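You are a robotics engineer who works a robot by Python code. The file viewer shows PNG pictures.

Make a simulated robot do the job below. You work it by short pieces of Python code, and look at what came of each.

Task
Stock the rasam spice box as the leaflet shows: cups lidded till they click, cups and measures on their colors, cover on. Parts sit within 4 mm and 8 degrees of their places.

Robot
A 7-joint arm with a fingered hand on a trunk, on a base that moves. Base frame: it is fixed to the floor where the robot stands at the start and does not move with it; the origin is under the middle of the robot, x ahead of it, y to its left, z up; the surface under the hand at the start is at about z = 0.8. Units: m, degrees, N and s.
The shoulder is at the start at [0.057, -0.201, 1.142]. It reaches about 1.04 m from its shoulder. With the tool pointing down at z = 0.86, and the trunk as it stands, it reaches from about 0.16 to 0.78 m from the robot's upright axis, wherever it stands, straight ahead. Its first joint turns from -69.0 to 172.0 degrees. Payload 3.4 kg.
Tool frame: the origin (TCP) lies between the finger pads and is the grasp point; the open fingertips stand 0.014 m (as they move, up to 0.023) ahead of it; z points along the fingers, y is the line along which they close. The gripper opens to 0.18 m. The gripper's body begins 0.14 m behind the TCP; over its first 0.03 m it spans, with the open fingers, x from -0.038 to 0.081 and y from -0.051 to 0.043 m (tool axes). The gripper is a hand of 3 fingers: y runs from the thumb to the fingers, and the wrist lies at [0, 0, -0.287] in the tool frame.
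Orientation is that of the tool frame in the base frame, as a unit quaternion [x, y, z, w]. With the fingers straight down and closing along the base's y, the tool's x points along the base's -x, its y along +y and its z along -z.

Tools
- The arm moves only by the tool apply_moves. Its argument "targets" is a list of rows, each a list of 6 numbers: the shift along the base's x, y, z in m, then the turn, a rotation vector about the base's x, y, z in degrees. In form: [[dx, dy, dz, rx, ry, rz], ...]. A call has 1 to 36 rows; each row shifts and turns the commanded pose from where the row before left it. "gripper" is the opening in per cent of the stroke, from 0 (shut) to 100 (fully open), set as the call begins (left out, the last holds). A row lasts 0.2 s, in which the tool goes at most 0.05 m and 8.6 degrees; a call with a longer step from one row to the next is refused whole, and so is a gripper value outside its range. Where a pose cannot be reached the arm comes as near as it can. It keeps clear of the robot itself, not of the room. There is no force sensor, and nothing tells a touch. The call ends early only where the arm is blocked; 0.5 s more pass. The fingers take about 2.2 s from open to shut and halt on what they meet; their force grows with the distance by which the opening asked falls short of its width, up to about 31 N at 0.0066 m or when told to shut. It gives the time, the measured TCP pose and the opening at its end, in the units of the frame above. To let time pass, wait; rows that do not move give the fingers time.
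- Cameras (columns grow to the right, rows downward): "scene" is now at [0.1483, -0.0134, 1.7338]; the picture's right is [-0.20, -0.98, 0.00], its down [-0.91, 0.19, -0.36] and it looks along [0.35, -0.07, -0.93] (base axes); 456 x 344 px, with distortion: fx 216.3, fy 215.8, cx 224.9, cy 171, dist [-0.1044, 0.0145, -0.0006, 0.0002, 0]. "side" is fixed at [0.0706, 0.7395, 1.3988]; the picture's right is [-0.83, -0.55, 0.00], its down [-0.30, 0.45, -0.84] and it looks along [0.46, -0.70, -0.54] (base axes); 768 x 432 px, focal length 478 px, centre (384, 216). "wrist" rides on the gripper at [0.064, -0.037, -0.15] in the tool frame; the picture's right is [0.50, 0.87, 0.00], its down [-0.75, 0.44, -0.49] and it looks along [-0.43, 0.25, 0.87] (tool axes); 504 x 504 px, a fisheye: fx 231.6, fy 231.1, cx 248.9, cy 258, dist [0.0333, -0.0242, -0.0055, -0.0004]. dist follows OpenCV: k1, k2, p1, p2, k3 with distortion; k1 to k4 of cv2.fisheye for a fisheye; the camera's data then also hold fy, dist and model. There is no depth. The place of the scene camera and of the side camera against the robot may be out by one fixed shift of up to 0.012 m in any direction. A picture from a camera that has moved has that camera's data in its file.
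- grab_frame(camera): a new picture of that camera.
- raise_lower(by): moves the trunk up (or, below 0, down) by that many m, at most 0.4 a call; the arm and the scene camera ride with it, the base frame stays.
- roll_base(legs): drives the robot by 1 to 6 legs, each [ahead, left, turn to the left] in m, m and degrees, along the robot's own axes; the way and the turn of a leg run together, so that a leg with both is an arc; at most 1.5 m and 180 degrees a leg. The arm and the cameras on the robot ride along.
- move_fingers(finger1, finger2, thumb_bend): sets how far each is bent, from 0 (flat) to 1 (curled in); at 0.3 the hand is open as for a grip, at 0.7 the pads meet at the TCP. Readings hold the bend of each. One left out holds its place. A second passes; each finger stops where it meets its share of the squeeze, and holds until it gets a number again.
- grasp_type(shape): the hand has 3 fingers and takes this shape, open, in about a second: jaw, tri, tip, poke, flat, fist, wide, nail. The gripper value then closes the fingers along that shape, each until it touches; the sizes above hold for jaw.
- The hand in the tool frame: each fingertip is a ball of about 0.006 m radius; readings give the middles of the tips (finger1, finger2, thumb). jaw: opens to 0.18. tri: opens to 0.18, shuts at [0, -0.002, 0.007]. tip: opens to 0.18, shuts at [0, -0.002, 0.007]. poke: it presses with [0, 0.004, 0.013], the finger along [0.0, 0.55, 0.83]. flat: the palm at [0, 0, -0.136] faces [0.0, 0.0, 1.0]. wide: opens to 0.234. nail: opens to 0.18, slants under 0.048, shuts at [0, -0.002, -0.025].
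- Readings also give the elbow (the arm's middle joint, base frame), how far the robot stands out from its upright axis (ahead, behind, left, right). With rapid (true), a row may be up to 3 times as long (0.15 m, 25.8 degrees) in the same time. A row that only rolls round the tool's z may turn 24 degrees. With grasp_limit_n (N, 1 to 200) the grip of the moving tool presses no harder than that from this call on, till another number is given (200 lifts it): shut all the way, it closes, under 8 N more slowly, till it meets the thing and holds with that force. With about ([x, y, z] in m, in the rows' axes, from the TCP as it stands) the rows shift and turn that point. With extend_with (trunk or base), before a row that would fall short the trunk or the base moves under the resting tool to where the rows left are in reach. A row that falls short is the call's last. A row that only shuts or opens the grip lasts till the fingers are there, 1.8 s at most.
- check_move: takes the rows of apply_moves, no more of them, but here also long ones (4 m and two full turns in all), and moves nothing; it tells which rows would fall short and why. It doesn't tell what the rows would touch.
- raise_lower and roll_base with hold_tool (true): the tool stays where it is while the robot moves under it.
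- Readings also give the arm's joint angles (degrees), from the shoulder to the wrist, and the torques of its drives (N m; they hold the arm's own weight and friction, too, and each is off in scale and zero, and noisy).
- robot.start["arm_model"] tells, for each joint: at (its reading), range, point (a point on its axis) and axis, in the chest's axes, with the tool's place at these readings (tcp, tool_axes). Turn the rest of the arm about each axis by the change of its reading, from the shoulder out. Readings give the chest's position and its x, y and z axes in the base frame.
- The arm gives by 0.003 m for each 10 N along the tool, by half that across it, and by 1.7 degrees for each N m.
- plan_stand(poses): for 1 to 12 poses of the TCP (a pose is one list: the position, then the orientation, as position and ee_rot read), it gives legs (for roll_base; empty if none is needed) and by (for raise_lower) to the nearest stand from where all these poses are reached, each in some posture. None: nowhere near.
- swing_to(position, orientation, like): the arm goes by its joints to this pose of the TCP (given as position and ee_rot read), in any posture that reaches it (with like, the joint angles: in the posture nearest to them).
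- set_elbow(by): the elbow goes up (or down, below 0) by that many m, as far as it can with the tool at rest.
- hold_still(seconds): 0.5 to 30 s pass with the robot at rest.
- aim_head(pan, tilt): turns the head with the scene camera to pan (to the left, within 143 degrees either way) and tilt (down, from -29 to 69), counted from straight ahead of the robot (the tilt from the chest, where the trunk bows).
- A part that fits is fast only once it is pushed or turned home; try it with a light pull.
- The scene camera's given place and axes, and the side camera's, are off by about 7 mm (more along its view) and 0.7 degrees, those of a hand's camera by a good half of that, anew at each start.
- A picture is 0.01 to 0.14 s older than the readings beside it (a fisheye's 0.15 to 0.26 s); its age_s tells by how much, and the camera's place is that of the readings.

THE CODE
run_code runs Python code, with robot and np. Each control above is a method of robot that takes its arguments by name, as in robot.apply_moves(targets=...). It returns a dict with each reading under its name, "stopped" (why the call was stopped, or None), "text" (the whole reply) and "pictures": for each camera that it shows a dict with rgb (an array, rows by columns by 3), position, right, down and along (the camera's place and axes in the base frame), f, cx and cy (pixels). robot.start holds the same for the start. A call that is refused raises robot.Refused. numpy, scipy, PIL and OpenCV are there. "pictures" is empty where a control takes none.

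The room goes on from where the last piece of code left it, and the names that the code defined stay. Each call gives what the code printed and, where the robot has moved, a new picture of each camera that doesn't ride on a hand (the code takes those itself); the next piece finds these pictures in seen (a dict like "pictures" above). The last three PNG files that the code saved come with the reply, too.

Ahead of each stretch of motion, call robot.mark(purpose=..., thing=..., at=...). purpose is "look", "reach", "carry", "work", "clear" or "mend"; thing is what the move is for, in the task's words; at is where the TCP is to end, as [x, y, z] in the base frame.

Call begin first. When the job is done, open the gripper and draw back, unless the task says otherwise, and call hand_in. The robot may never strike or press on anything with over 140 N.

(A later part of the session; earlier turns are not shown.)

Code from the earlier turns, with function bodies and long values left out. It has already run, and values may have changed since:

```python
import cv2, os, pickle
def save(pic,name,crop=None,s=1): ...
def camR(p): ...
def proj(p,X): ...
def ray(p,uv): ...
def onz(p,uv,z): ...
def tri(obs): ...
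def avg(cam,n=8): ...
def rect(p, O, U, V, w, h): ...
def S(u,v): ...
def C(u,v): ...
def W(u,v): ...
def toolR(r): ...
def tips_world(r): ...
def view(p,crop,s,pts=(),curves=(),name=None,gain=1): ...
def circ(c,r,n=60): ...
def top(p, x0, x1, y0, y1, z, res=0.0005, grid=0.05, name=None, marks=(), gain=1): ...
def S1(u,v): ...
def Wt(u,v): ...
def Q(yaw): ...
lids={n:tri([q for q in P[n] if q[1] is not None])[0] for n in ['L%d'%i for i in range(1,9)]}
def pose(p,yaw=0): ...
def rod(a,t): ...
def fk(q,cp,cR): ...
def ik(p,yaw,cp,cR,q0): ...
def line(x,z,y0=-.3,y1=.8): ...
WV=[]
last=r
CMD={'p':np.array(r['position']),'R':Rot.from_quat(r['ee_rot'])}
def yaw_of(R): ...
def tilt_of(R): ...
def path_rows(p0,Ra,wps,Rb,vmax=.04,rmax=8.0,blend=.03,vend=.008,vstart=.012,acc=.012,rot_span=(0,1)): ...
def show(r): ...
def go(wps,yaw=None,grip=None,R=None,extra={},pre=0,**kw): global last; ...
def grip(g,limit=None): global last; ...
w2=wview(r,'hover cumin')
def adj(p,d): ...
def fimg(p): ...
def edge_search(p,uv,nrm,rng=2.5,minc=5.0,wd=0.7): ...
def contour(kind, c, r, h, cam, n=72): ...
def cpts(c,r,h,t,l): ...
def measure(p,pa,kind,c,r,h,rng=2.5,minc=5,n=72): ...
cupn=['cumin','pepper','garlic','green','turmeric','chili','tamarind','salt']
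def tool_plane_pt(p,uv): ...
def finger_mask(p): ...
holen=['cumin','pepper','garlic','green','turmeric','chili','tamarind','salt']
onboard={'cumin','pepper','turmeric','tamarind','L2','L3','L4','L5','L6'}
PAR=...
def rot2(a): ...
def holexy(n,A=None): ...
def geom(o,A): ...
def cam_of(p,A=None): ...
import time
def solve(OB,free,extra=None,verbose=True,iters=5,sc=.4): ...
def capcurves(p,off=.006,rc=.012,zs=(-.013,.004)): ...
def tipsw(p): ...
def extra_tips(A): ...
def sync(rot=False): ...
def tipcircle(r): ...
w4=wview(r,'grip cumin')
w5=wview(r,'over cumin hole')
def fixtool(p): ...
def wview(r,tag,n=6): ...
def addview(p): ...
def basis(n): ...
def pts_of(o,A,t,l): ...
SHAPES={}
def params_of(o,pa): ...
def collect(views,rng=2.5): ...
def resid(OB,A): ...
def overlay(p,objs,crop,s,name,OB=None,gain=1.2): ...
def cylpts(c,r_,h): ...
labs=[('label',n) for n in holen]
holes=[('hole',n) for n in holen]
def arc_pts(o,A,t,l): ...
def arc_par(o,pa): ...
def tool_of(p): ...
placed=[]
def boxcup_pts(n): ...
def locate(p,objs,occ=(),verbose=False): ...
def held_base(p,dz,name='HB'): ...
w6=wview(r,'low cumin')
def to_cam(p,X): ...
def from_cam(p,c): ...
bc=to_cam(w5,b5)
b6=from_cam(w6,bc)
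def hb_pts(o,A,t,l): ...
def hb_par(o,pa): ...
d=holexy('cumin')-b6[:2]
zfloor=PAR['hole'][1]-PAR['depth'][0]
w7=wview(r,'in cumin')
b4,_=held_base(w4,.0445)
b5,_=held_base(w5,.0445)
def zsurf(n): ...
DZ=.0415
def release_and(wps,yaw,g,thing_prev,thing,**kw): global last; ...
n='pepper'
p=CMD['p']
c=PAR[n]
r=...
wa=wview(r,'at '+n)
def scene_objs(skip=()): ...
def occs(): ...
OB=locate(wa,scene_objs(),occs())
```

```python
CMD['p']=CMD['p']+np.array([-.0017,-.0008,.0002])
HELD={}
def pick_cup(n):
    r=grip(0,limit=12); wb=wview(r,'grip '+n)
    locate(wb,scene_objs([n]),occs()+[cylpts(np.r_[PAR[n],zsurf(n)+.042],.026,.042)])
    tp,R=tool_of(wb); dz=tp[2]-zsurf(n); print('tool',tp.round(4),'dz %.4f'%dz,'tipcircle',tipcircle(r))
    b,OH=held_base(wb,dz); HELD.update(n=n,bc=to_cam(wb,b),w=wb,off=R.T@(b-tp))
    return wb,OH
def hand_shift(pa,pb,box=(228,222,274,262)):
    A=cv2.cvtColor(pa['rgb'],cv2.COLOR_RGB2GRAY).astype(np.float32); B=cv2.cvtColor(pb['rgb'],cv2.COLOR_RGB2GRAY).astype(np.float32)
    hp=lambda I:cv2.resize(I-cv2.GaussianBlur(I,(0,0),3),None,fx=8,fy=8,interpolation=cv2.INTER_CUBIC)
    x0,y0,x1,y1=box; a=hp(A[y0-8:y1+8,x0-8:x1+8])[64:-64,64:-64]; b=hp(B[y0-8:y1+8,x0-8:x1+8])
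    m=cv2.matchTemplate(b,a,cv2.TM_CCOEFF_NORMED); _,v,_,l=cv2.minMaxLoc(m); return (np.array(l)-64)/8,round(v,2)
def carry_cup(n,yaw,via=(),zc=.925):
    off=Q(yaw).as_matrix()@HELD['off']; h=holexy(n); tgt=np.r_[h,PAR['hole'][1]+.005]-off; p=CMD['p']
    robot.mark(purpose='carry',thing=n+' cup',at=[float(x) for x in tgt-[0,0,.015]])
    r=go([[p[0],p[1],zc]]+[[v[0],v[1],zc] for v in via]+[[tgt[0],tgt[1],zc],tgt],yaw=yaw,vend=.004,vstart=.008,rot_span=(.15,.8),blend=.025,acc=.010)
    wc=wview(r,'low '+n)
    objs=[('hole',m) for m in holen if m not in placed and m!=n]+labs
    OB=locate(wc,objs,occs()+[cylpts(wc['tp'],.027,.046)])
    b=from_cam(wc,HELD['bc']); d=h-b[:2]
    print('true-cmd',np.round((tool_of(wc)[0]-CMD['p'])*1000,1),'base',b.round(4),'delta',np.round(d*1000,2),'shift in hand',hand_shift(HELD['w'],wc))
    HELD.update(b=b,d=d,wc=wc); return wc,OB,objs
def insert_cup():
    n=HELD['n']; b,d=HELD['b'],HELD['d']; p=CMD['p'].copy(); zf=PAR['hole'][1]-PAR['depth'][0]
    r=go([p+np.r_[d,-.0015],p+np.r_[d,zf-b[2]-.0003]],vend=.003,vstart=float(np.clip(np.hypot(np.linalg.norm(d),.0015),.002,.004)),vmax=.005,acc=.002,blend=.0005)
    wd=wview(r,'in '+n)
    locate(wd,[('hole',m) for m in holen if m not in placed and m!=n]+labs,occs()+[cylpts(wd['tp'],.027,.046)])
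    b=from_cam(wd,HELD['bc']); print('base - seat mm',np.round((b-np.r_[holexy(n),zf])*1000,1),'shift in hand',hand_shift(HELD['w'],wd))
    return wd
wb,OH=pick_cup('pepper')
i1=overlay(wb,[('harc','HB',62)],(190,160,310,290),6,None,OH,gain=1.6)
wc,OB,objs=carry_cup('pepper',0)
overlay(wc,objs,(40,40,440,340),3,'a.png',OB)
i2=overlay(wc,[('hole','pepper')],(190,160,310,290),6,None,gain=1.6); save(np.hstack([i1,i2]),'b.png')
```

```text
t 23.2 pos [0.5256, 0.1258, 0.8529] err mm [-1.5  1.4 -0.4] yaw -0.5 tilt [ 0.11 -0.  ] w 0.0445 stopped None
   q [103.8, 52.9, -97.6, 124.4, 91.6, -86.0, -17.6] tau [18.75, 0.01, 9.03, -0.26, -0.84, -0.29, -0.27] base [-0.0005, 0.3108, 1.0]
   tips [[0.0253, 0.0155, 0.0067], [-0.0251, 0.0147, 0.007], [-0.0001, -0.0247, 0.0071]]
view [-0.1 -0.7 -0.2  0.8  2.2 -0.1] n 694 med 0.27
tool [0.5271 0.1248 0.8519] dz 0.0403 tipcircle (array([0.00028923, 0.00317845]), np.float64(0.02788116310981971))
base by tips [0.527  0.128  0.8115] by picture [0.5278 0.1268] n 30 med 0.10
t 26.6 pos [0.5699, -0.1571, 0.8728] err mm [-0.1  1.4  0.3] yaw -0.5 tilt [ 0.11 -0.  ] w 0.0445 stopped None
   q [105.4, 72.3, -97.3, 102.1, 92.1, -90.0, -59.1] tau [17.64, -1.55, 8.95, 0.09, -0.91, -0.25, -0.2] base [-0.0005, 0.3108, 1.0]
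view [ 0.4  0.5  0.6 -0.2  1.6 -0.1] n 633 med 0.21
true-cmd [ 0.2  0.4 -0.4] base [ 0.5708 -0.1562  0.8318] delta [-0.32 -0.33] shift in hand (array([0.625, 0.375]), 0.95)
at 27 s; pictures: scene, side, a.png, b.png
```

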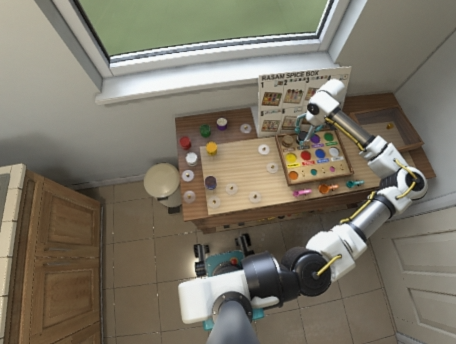

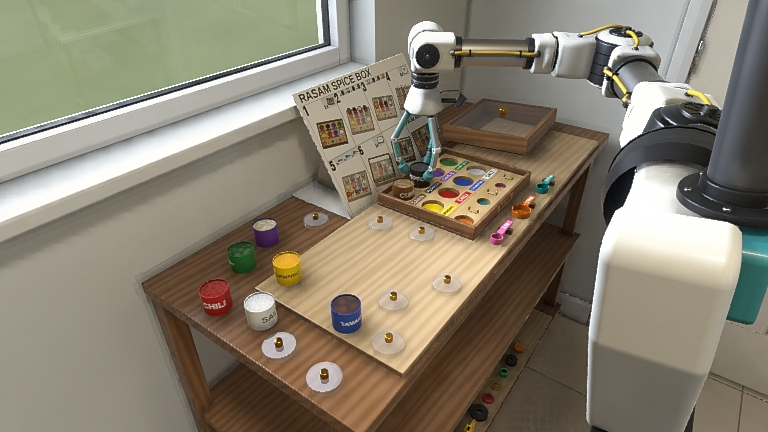

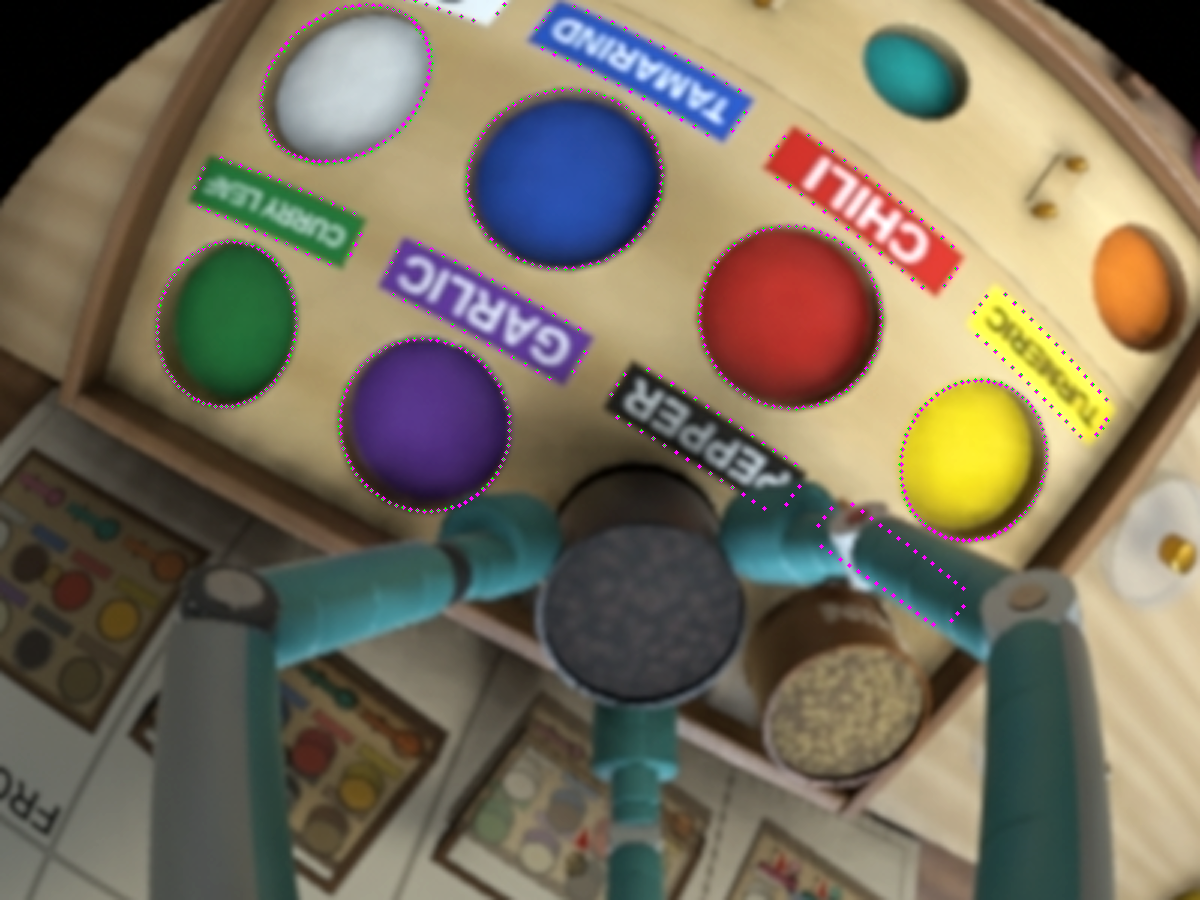

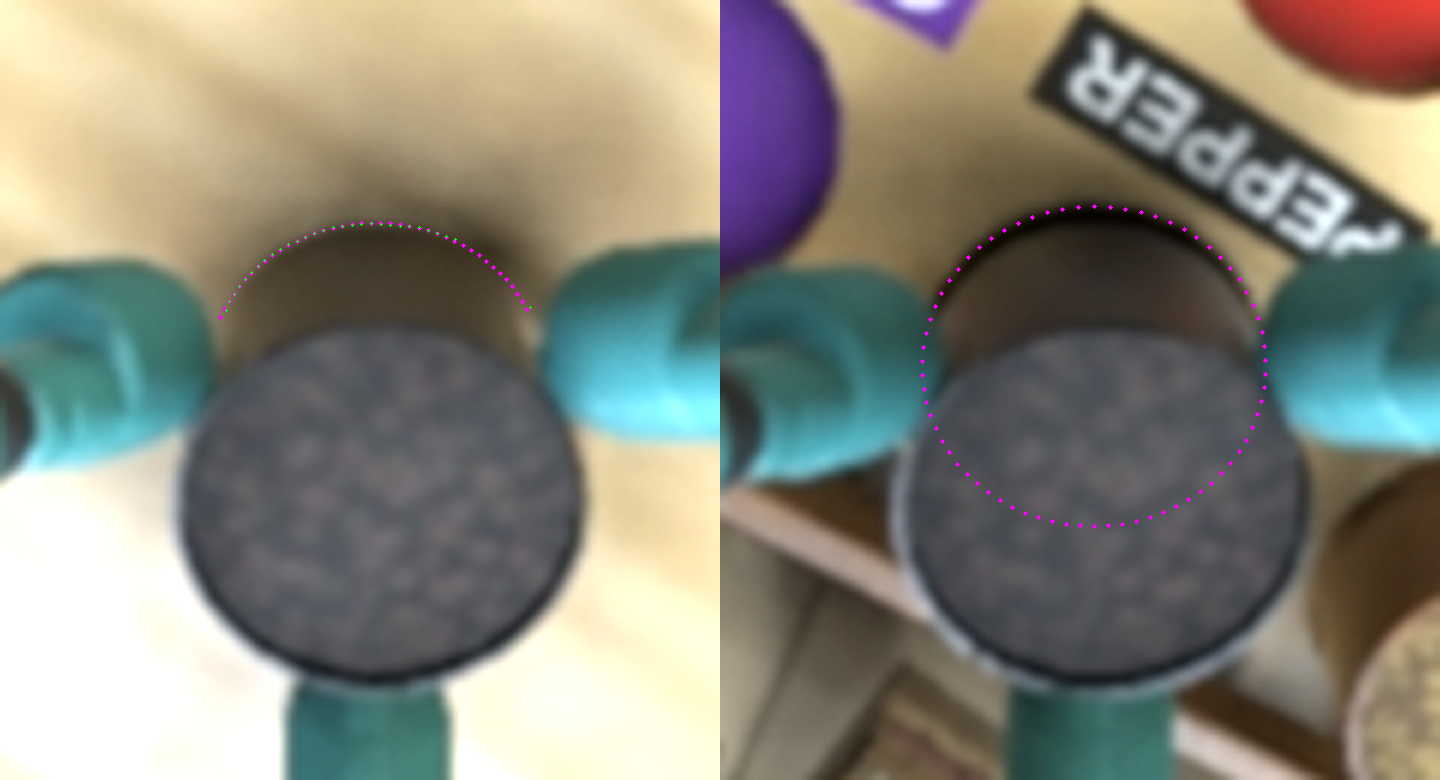

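```python
def seated(wd,tol=.003):
    b=from_cam(wd,HELD['bc']); s,v=hand_shift(HELD['w'],wd)
    return b[2]-(PAR['hole'][1]-PAR['depth'][0])<tol and np.linalg.norm(s)<2.5
def next_cup(prev,n,yaw,via=(),z=.91):
    placed.append(prev); p=CMD['p']; c=PAR[n]
    r=release_and([[p[0],p[1],z]]+[[v[0],v[1],z] for v in via]+[[c[0],c[1],z],[c[0],c[1],zsurf(n)+DZ]],yaw,35,prev+' cup',n+' cup',vend=.005,vstart=.008,rot_span=(.15,.75),blend=.025)
    wa=wview(r,'at '+n); OB=locate(wa,scene_objs(),occs()); print('tool - cup',np.round((tool_of(wa)[0]-np.r_[c,zsurf(n)])*1000,1))
    overlay(wa,scene_objs(),(60,40,440,340),3,'a.png',OB); return wa
wd=insert_cup()
if seated(wd): wa=next_cup('pepper','garlic',30,via=[(.60,.11)])
```

```text
t 27.8 pos [0.5672, -0.1571, 0.8602] err mm [-2.5  1.7  2.5] yaw -0.6 tilt [ 0.23 -0.  ] w 0.0449 stopped None
   q [104.0, 72.5, -97.6, 102.4, 91.4, -88.5, -59.0] tau [15.48, -2.19, 7.06, 0.22, -0.37, 0.07, -0.24] base [-0.0004, 0.3108, 1.0]
view [ 1.3  1.   0.5  0.1  0.1 -0.7] n 605 med 0.29
base - seat mm [-0.8  0.7  2.1] shift in hand (array([0.625, 0.5  ]), 0.96)
t 32.8 pos [0.7372, 0.2014, 0.8423] err mm [0.3 4.3 1.2] yaw 29.5 tilt [0.19 0.17] w 0.0634 stopped None
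   q [99.1, 22.5, -95.3, 71.4, 92.9, -86.1, -70.0] tau [28.28, 1.14, 7.25, -0.29, -0.94, -0.21, -0.28] base [-0.0004, 0.3107, 1.0]
view [-0.2  0.5 -2.8  0.6 -0.7  0.1] n 267 med 0.34
tool - cup [ 0.7  1.8 44. ]
at 33 s; pictures: scene, side, a.png
```

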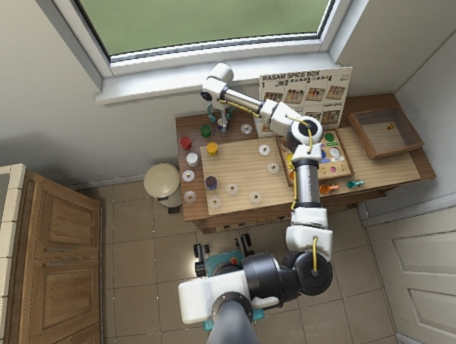

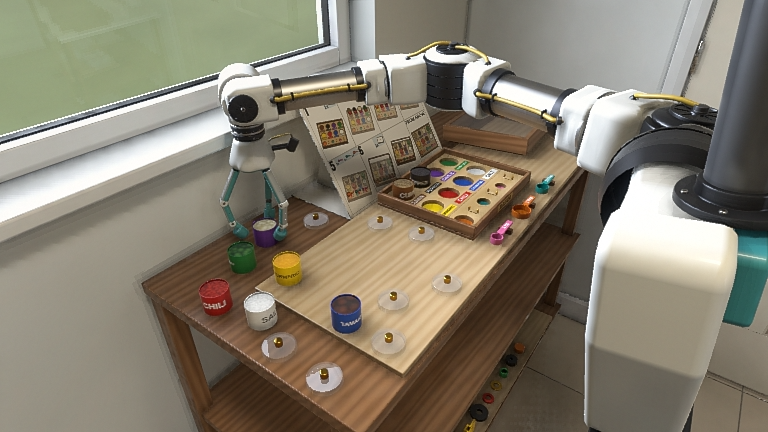

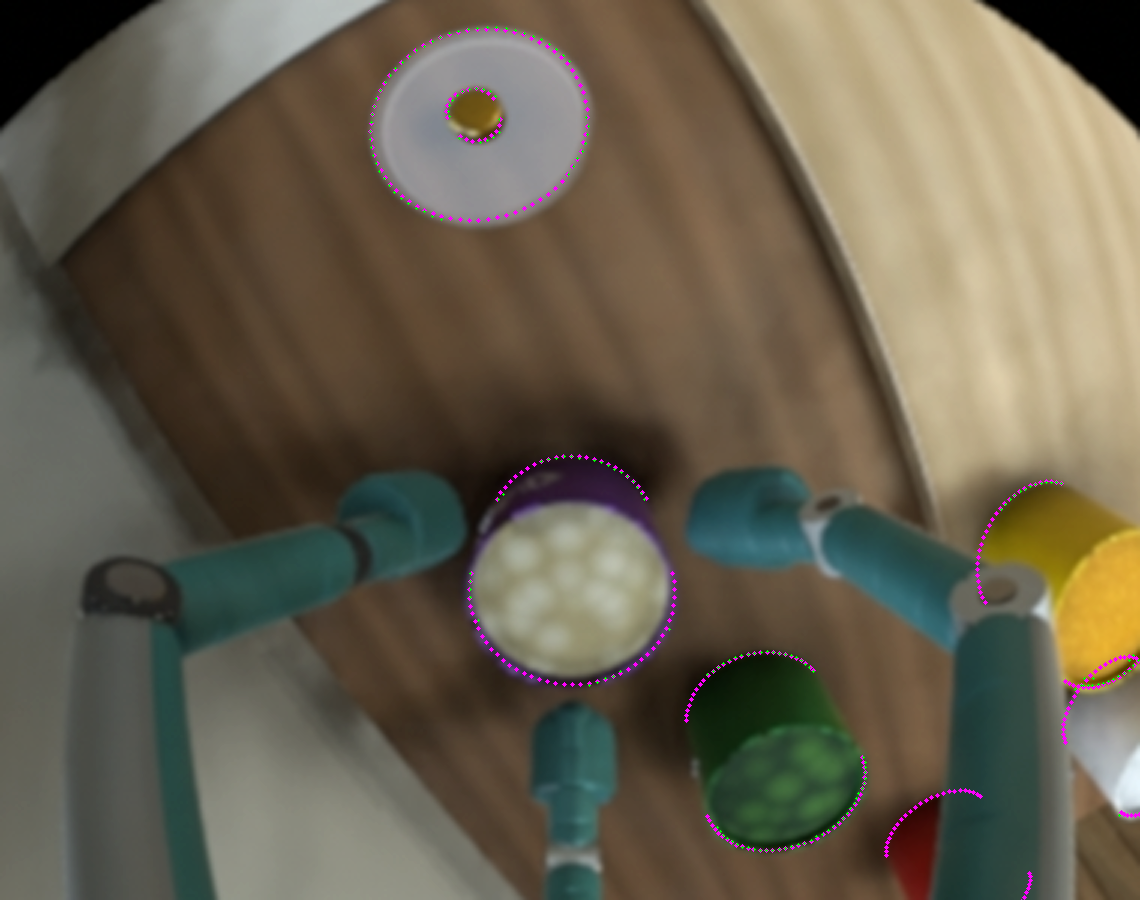

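```python
def wview(r,tag,n=8):
    time.sleep(.35)
    p=avg('wrist',n); p['tag']=tag+'#%d'%len(WV); p['tp']=np.array(r['position']); p['tips']=np.array(r['fingertips']); fixtool(p); WV.append(p); addview(p); return p
_es=edge_search
def edge_search(p,uv,nrm,rng=2.5,minc=5.0,wd=0.7): return _es(p,uv,nrm,rng,minc*.5,wd)
wb,OH=pick_cup('garlic')
i1=overlay(wb,[('harc','HB',62)],(190,160,310,290),6,None,OH,gain=2.2)
wc,OB,objs=carry_cup('garlic',5,via=[(.60,.11)])
overlay(wc,objs,(40,40,440,340),3,'a.png',OB)
i2=overlay(wc,[('hole','garlic')],(190,160,310,290),6,None,gain=1.6); save(np.hstack([i1,i2]),'b.png')
```

```text
t 34.4 pos [0.7371, 0.2014, 0.8419] err mm [0.2 4.3 0.8] yaw 29.5 tilt [0.19 0.17] w 0.0473 stopped None
   q [99.1, 22.5, -95.3, 71.5, 92.9, -86.1, -69.9] tau [29.41, 0.62, 8.14, 0.01, -0.88, -0.31, -0.22] base [-0.0005, 0.3108, 1.0]
   tips [[0.0242, 0.0148, 0.0071], [-0.0241, 0.014, 0.0068], [0.0001, -0.028, 0.0061]]
view [-0.5 -0.7 -0.3  0.5 -1.2  1.9] n 243 med 0.32
tool [0.7378 0.1989 0.8405] dz 0.0409 tipcircle (array([2.87188226e-04, 7.97608352e-05]), np.float64(0.028080384755066454))
base by tips [0.7376 0.1989 0.7996] by picture [0.7372 0.1986] n 36 med 0.11
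t 38.9 pos [0.5667, -0.2262, 0.8716] err mm [-2.2  2.  -1.5] yaw 4.8 tilt [ 0.24 -0.33] w 0.0469 stopped None
   q [105.1, 74.4, -97.0, 94.5, 91.5, -90.4, -74.1] tau [16.6, -1.34, 9.75, 0.19, -0.91, -0.17, -0.17] base [-0.0005, 0.3108, 1.0]
view [-0.7  0.9 -0.1  1.3 -0.5  0. ] n 488 med 0.20
true-cmd [ 0.2  1.3 -1.6] base [ 0.5685 -0.2272  0.8306] delta [-0.43 -1.09] shift in hand (array([-1.375, -0.75 ]), 0.94)
at 39 s; pictures: scene, side, a.png, b.png
```

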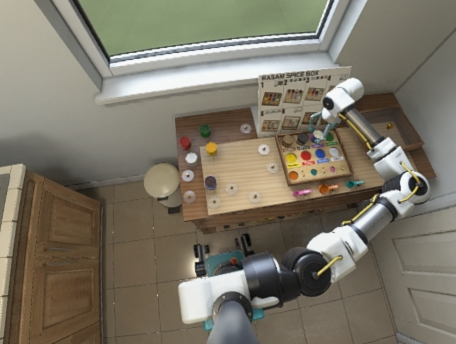

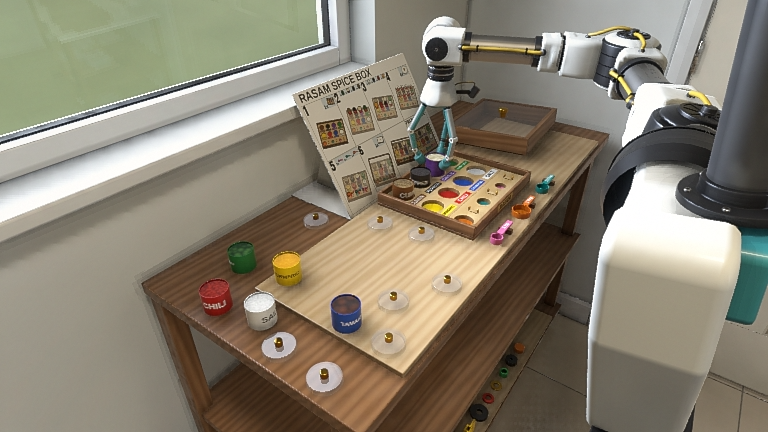

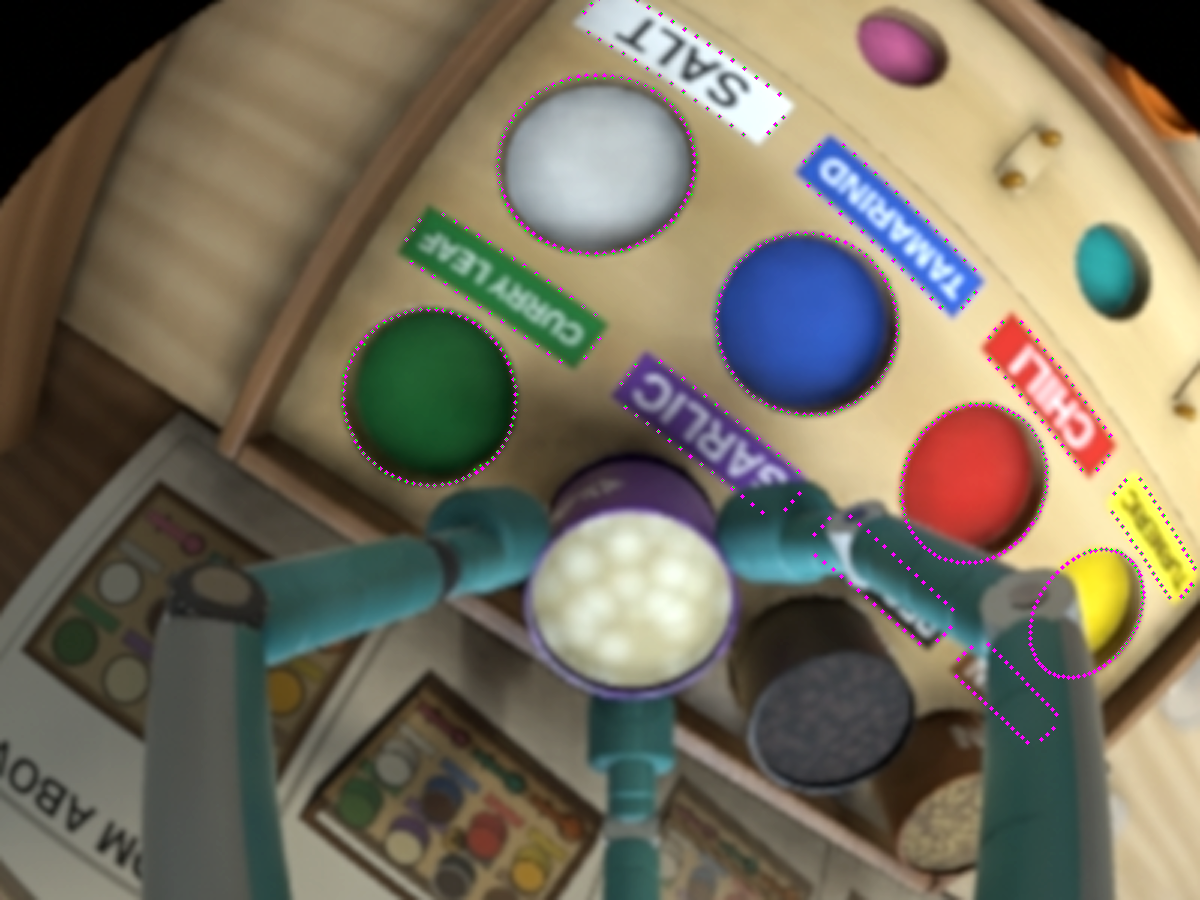

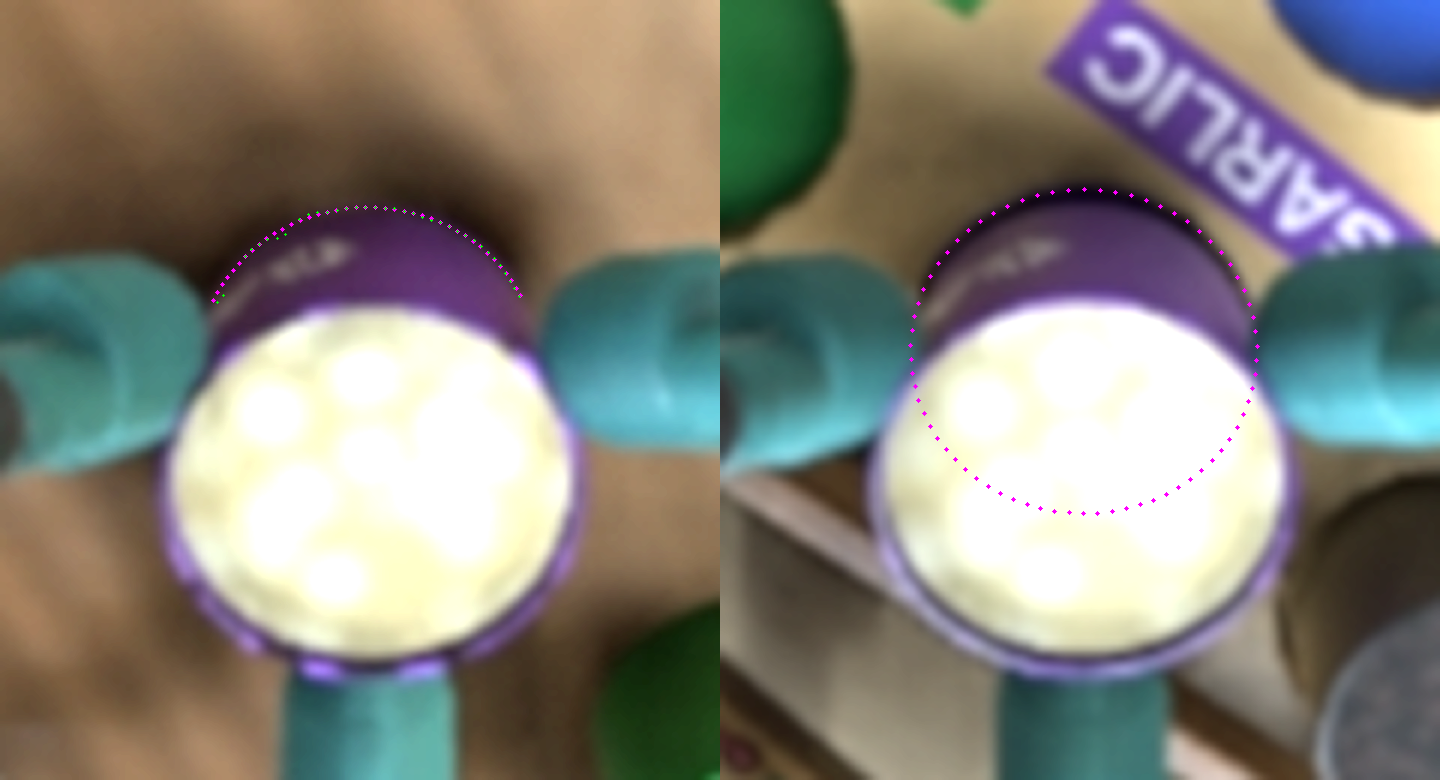

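```python
def apply_shift():
    wc=HELD['wc']; s,v=hand_shift(HELD['w'],wc)
    if v>.6:
        pa=cam_of(wc); zt=HELD['b'][2]+.04; u0=np.array([251.,244.]); dw=onz(pa,u0+s,zt)-onz(pa,u0,zt)
        HELD['b']=HELD['b']+dw; HELD['bc']=to_cam(wc,HELD['b']); HELD['w']=wc; HELD['d']=holexy(HELD['n'])-HELD['b'][:2]
    print('delta with shift',np.round(HELD['d']*1000,2),'match',v)
apply_shift()
wd=insert_cup()
if seated(wd): wa=next_cup('garlic','green',20,via=[(.58,.13)])
```

```text
delta with shift [-0.51  0.06] match 0.94
t 40.0 pos [0.5666, -0.2254, 0.8611] err mm [-1.7  2.8  1.6] yaw 4.8 tilt [ 0.36 -0.33] w 0.0468 stopped None
   q [103.9, 74.4, -97.2, 94.6, 91.0, -89.1, -74.1] tau [14.88, -1.98, 8.11, 0.37, -0.34, -0.21, -0.17] base [-0.0004, 0.3108, 1.0]
view [-0.5  1.  -0.5  1.1  0.  -1. ] n 485 med 0.21
base - seat mm [0.7 0.7 4.1] shift in hand (array([-0.125, -0.125]), 0.99)
at 40 s; pictures: scene, side
```

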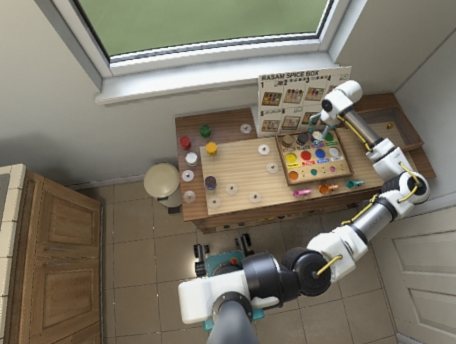

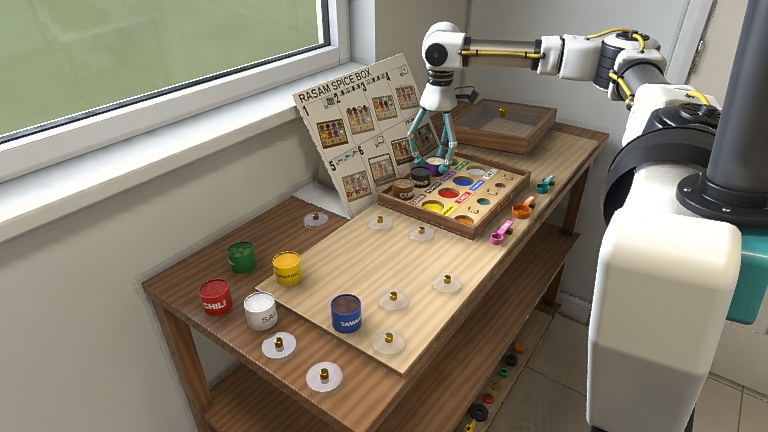

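```python
we=wview(last,'in garlic b')
locate(we,[('hole',m) for m in holen if m not in placed and m!='garlic']+labs,occs()+[cylpts(we['tp'],.027,.046)])
print(tool_of(wd)[0],tool_of(we)[0],we['tp'])
cs=[circ(np.r_[holexy(m),.860],.0247) for m in holen[:3]]+[circ(np.r_[holexy(m),PAR['hole'][1]],.0255) for m in holen[:3]]
view(cam_of(we),(190,170,400,330),7,curves=cs,name='a.png',gain=1.5)
view(cam_of(avg('side')),(380,145,460,210),16,curves=cs[:3],name='b.png',gain=1.4);
```

```text
view [-0.5  0.9 -0.4  1.1  0.  -1. ] n 484 med 0.21
[ 0.56922292 -0.22617871  0.86229549] [ 0.56922189 -0.22618287  0.86228149] [ 0.56833802 -0.22625905  0.86134829]
at 40 s; pictures: a.png, b.png
```

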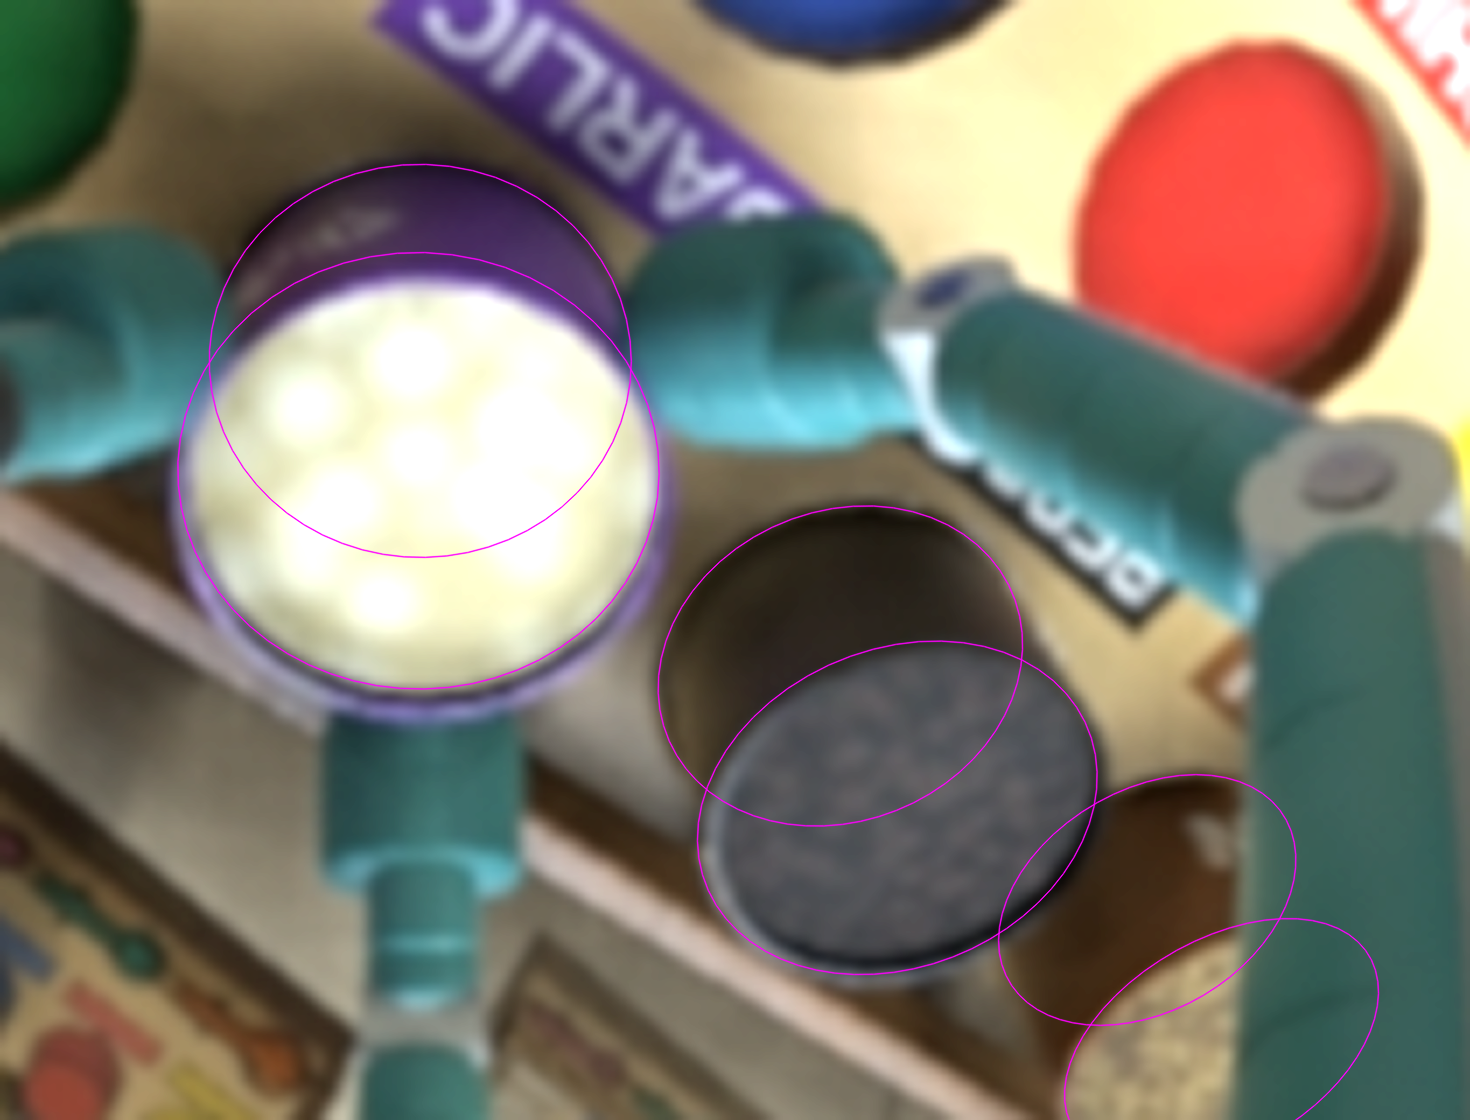

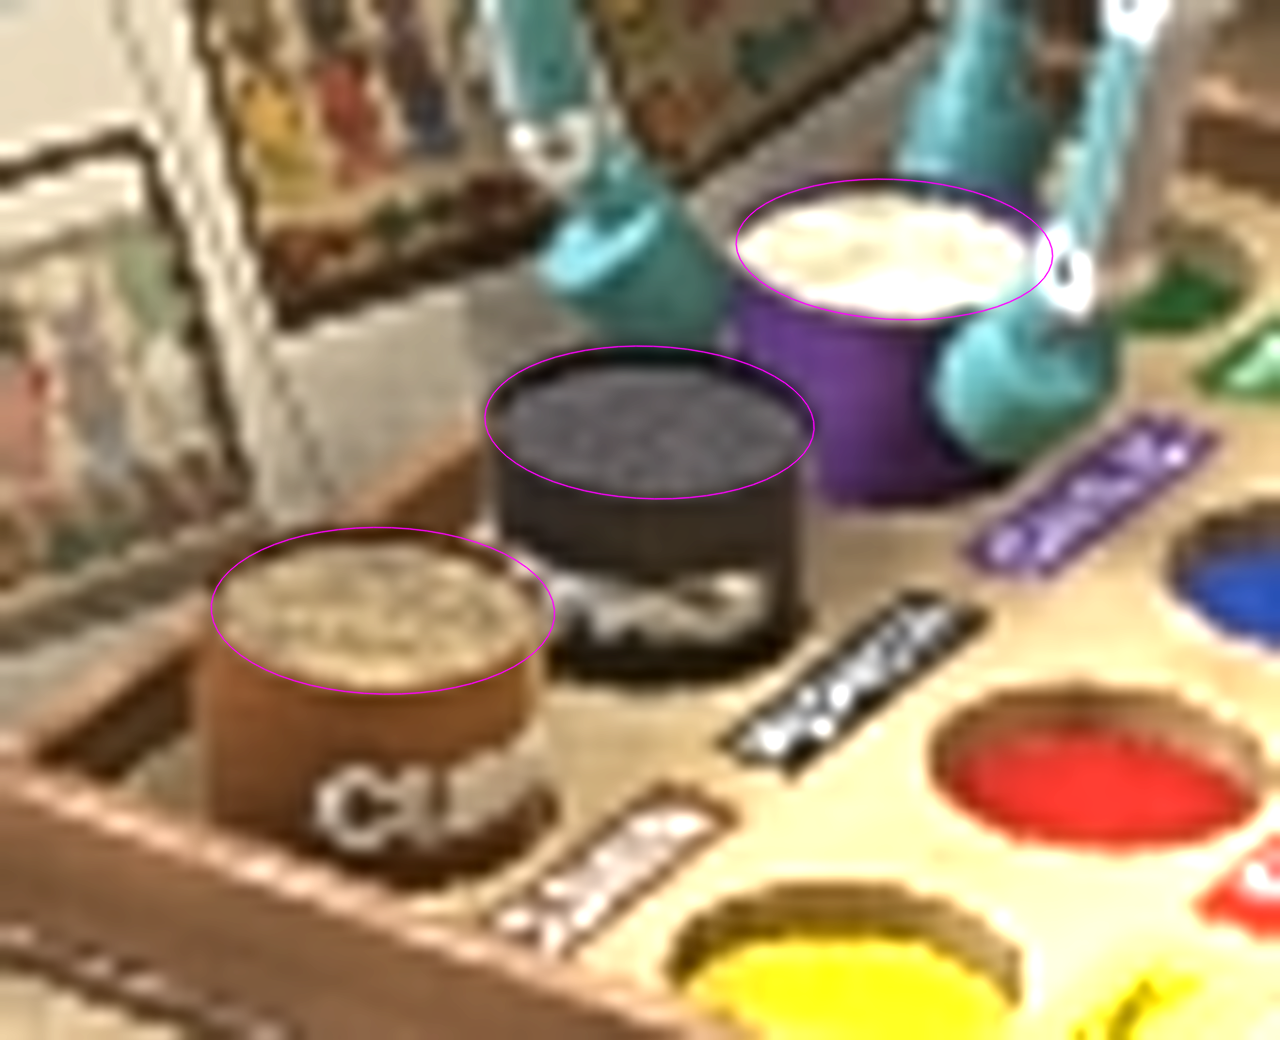

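```python
wa=next_cup('garlic','green',20,via=[(.58,.13)])
cs=[circ(np.r_[holexy(m),.860],.0247) for m in holen[:3]]
view(cam_of(avg('side')),(380,145,460,210),12,curves=cs[:3],name='b.png',gain=1.4);
```

```text
t 45.7 pos [0.7143, 0.2856, 0.8423] err mm [0.8 1.9 1.2] yaw 19.5 tilt [ 0.26 -0.19] w 0.0636 stopped None
   q [99.9, 15.9, -96.7, 73.6, 93.7, -85.1, -51.3] tau [28.92, 0.47, 7.77, 0.18, -0.71, -0.16, -0.25] base [-0.0005, 0.3107, 1.0]
view [-0.8 -0.  -0.8  1.1  0.6  2.1] n 252 med 0.38
tool - cup [ 1.   0.5 41.4]
at 46 s; pictures: scene, side, a.png, b.png
```

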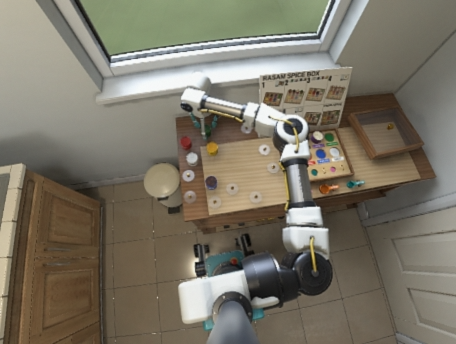

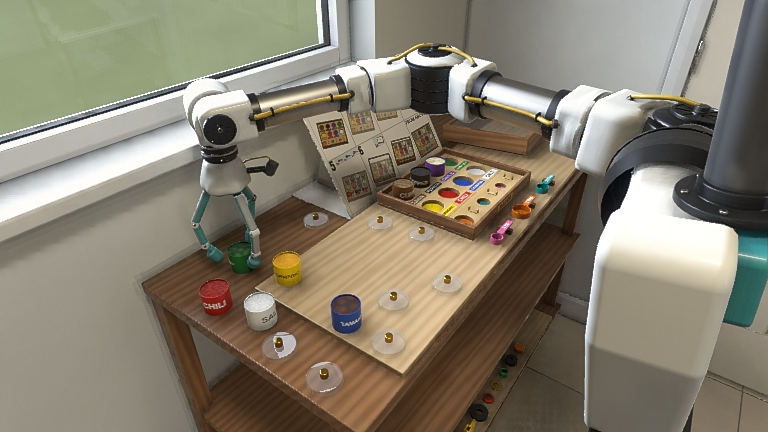

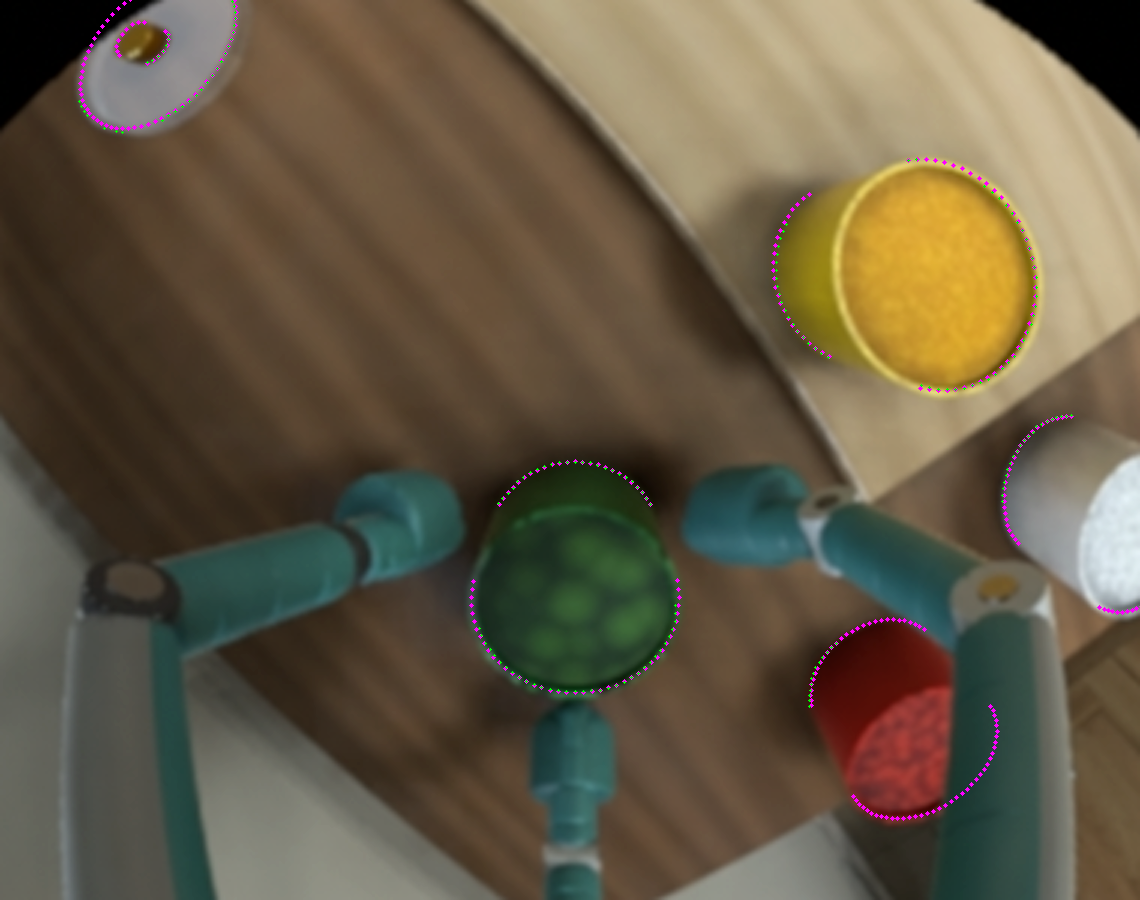

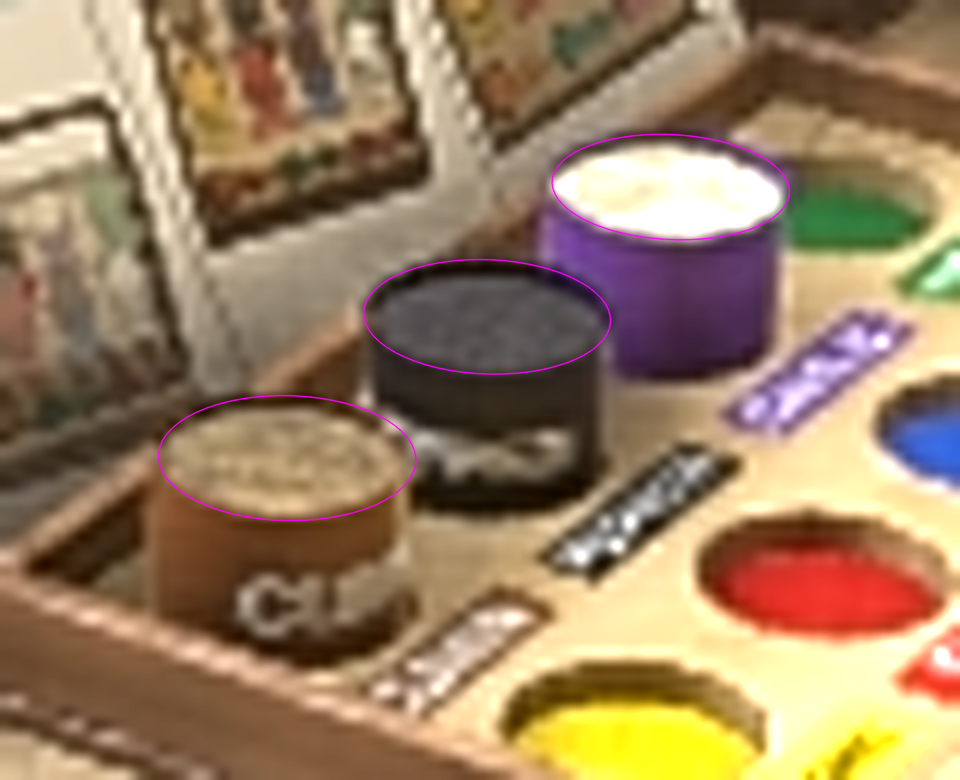

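```python
def do_cup(n,yaw,via=()):
    wb,OH=pick_cup(n)
    i1=overlay(wb,[('harc','HB',62)],(190,160,310,290),6,None,OH,gain=1.7)
    wc,OB,objs=carry_cup(n,yaw,via=via)
    overlay(wc,objs,(40,40,440,340),3,'a.png',OB)
    i2=overlay(wc,[('hole',n)],(190,160,310,290),6,None,gain=1.6); save(np.hstack([i1,i2]),'b.png')
    apply_shift()
do_cup('green',0,via=[(.58,.13)])
```

```text
t 47.2 pos [0.714, 0.2861, 0.842] err mm [0.5 2.4 0.9] yaw 19.5 tilt [ 0.26 -0.19] w 0.0476 stopped None
   q [99.9, 15.8, -96.7, 73.6, 93.7, -85.1, -51.3] tau [28.02, 1.12, 8.0, -0.49, -0.9, -0.24, -0.21] base [-0.0005, 0.3108, 1.0]
   tips [[0.0245, 0.0151, 0.007], [-0.0225, 0.0141, 0.0065], [0.0, -0.0278, 0.0059]]
view [-1.1 -1.2 -0.7 -0.8  1.1  1.2] n 207 med 0.40
tool [0.7139 0.2837 0.8403] dz 0.0406 tipcircle (array([ 0.00131285, -0.00010384]), np.float64(0.027727257462342638))
base by tips [0.7129 0.2829 0.7996] by picture [0.7132 0.2836] n 41 med 0.18
t 52.2 pos [0.5668, -0.3008, 0.8724] err mm [ 0.3 -0.4 -0.4] yaw -0.1 tilt [ 0.11 -0.34] w 0.047 stopped None
   q [107.3, 74.4, -99.3, 83.3, 91.8, -90.6, -80.4] tau [16.72, -2.74, 8.74, -0.16, -0.91, -0.22, -0.15] base [-0.0005, 0.3108, 1.0]
view [ 0.2  2.2 -0.4  2.4 -0.5 -2.1] n 399 med 0.21
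true-cmd [1.6 0.8 0.6] base [ 0.5673 -0.2994  0.8328] delta [-1.64 -0.61] shift in hand (array([ 0.375, -0.125]), 0.95)
delta with shift [-1.42 -0.79] match 0.95
at 52 s; pictures: scene, side, a.png, b.png
```

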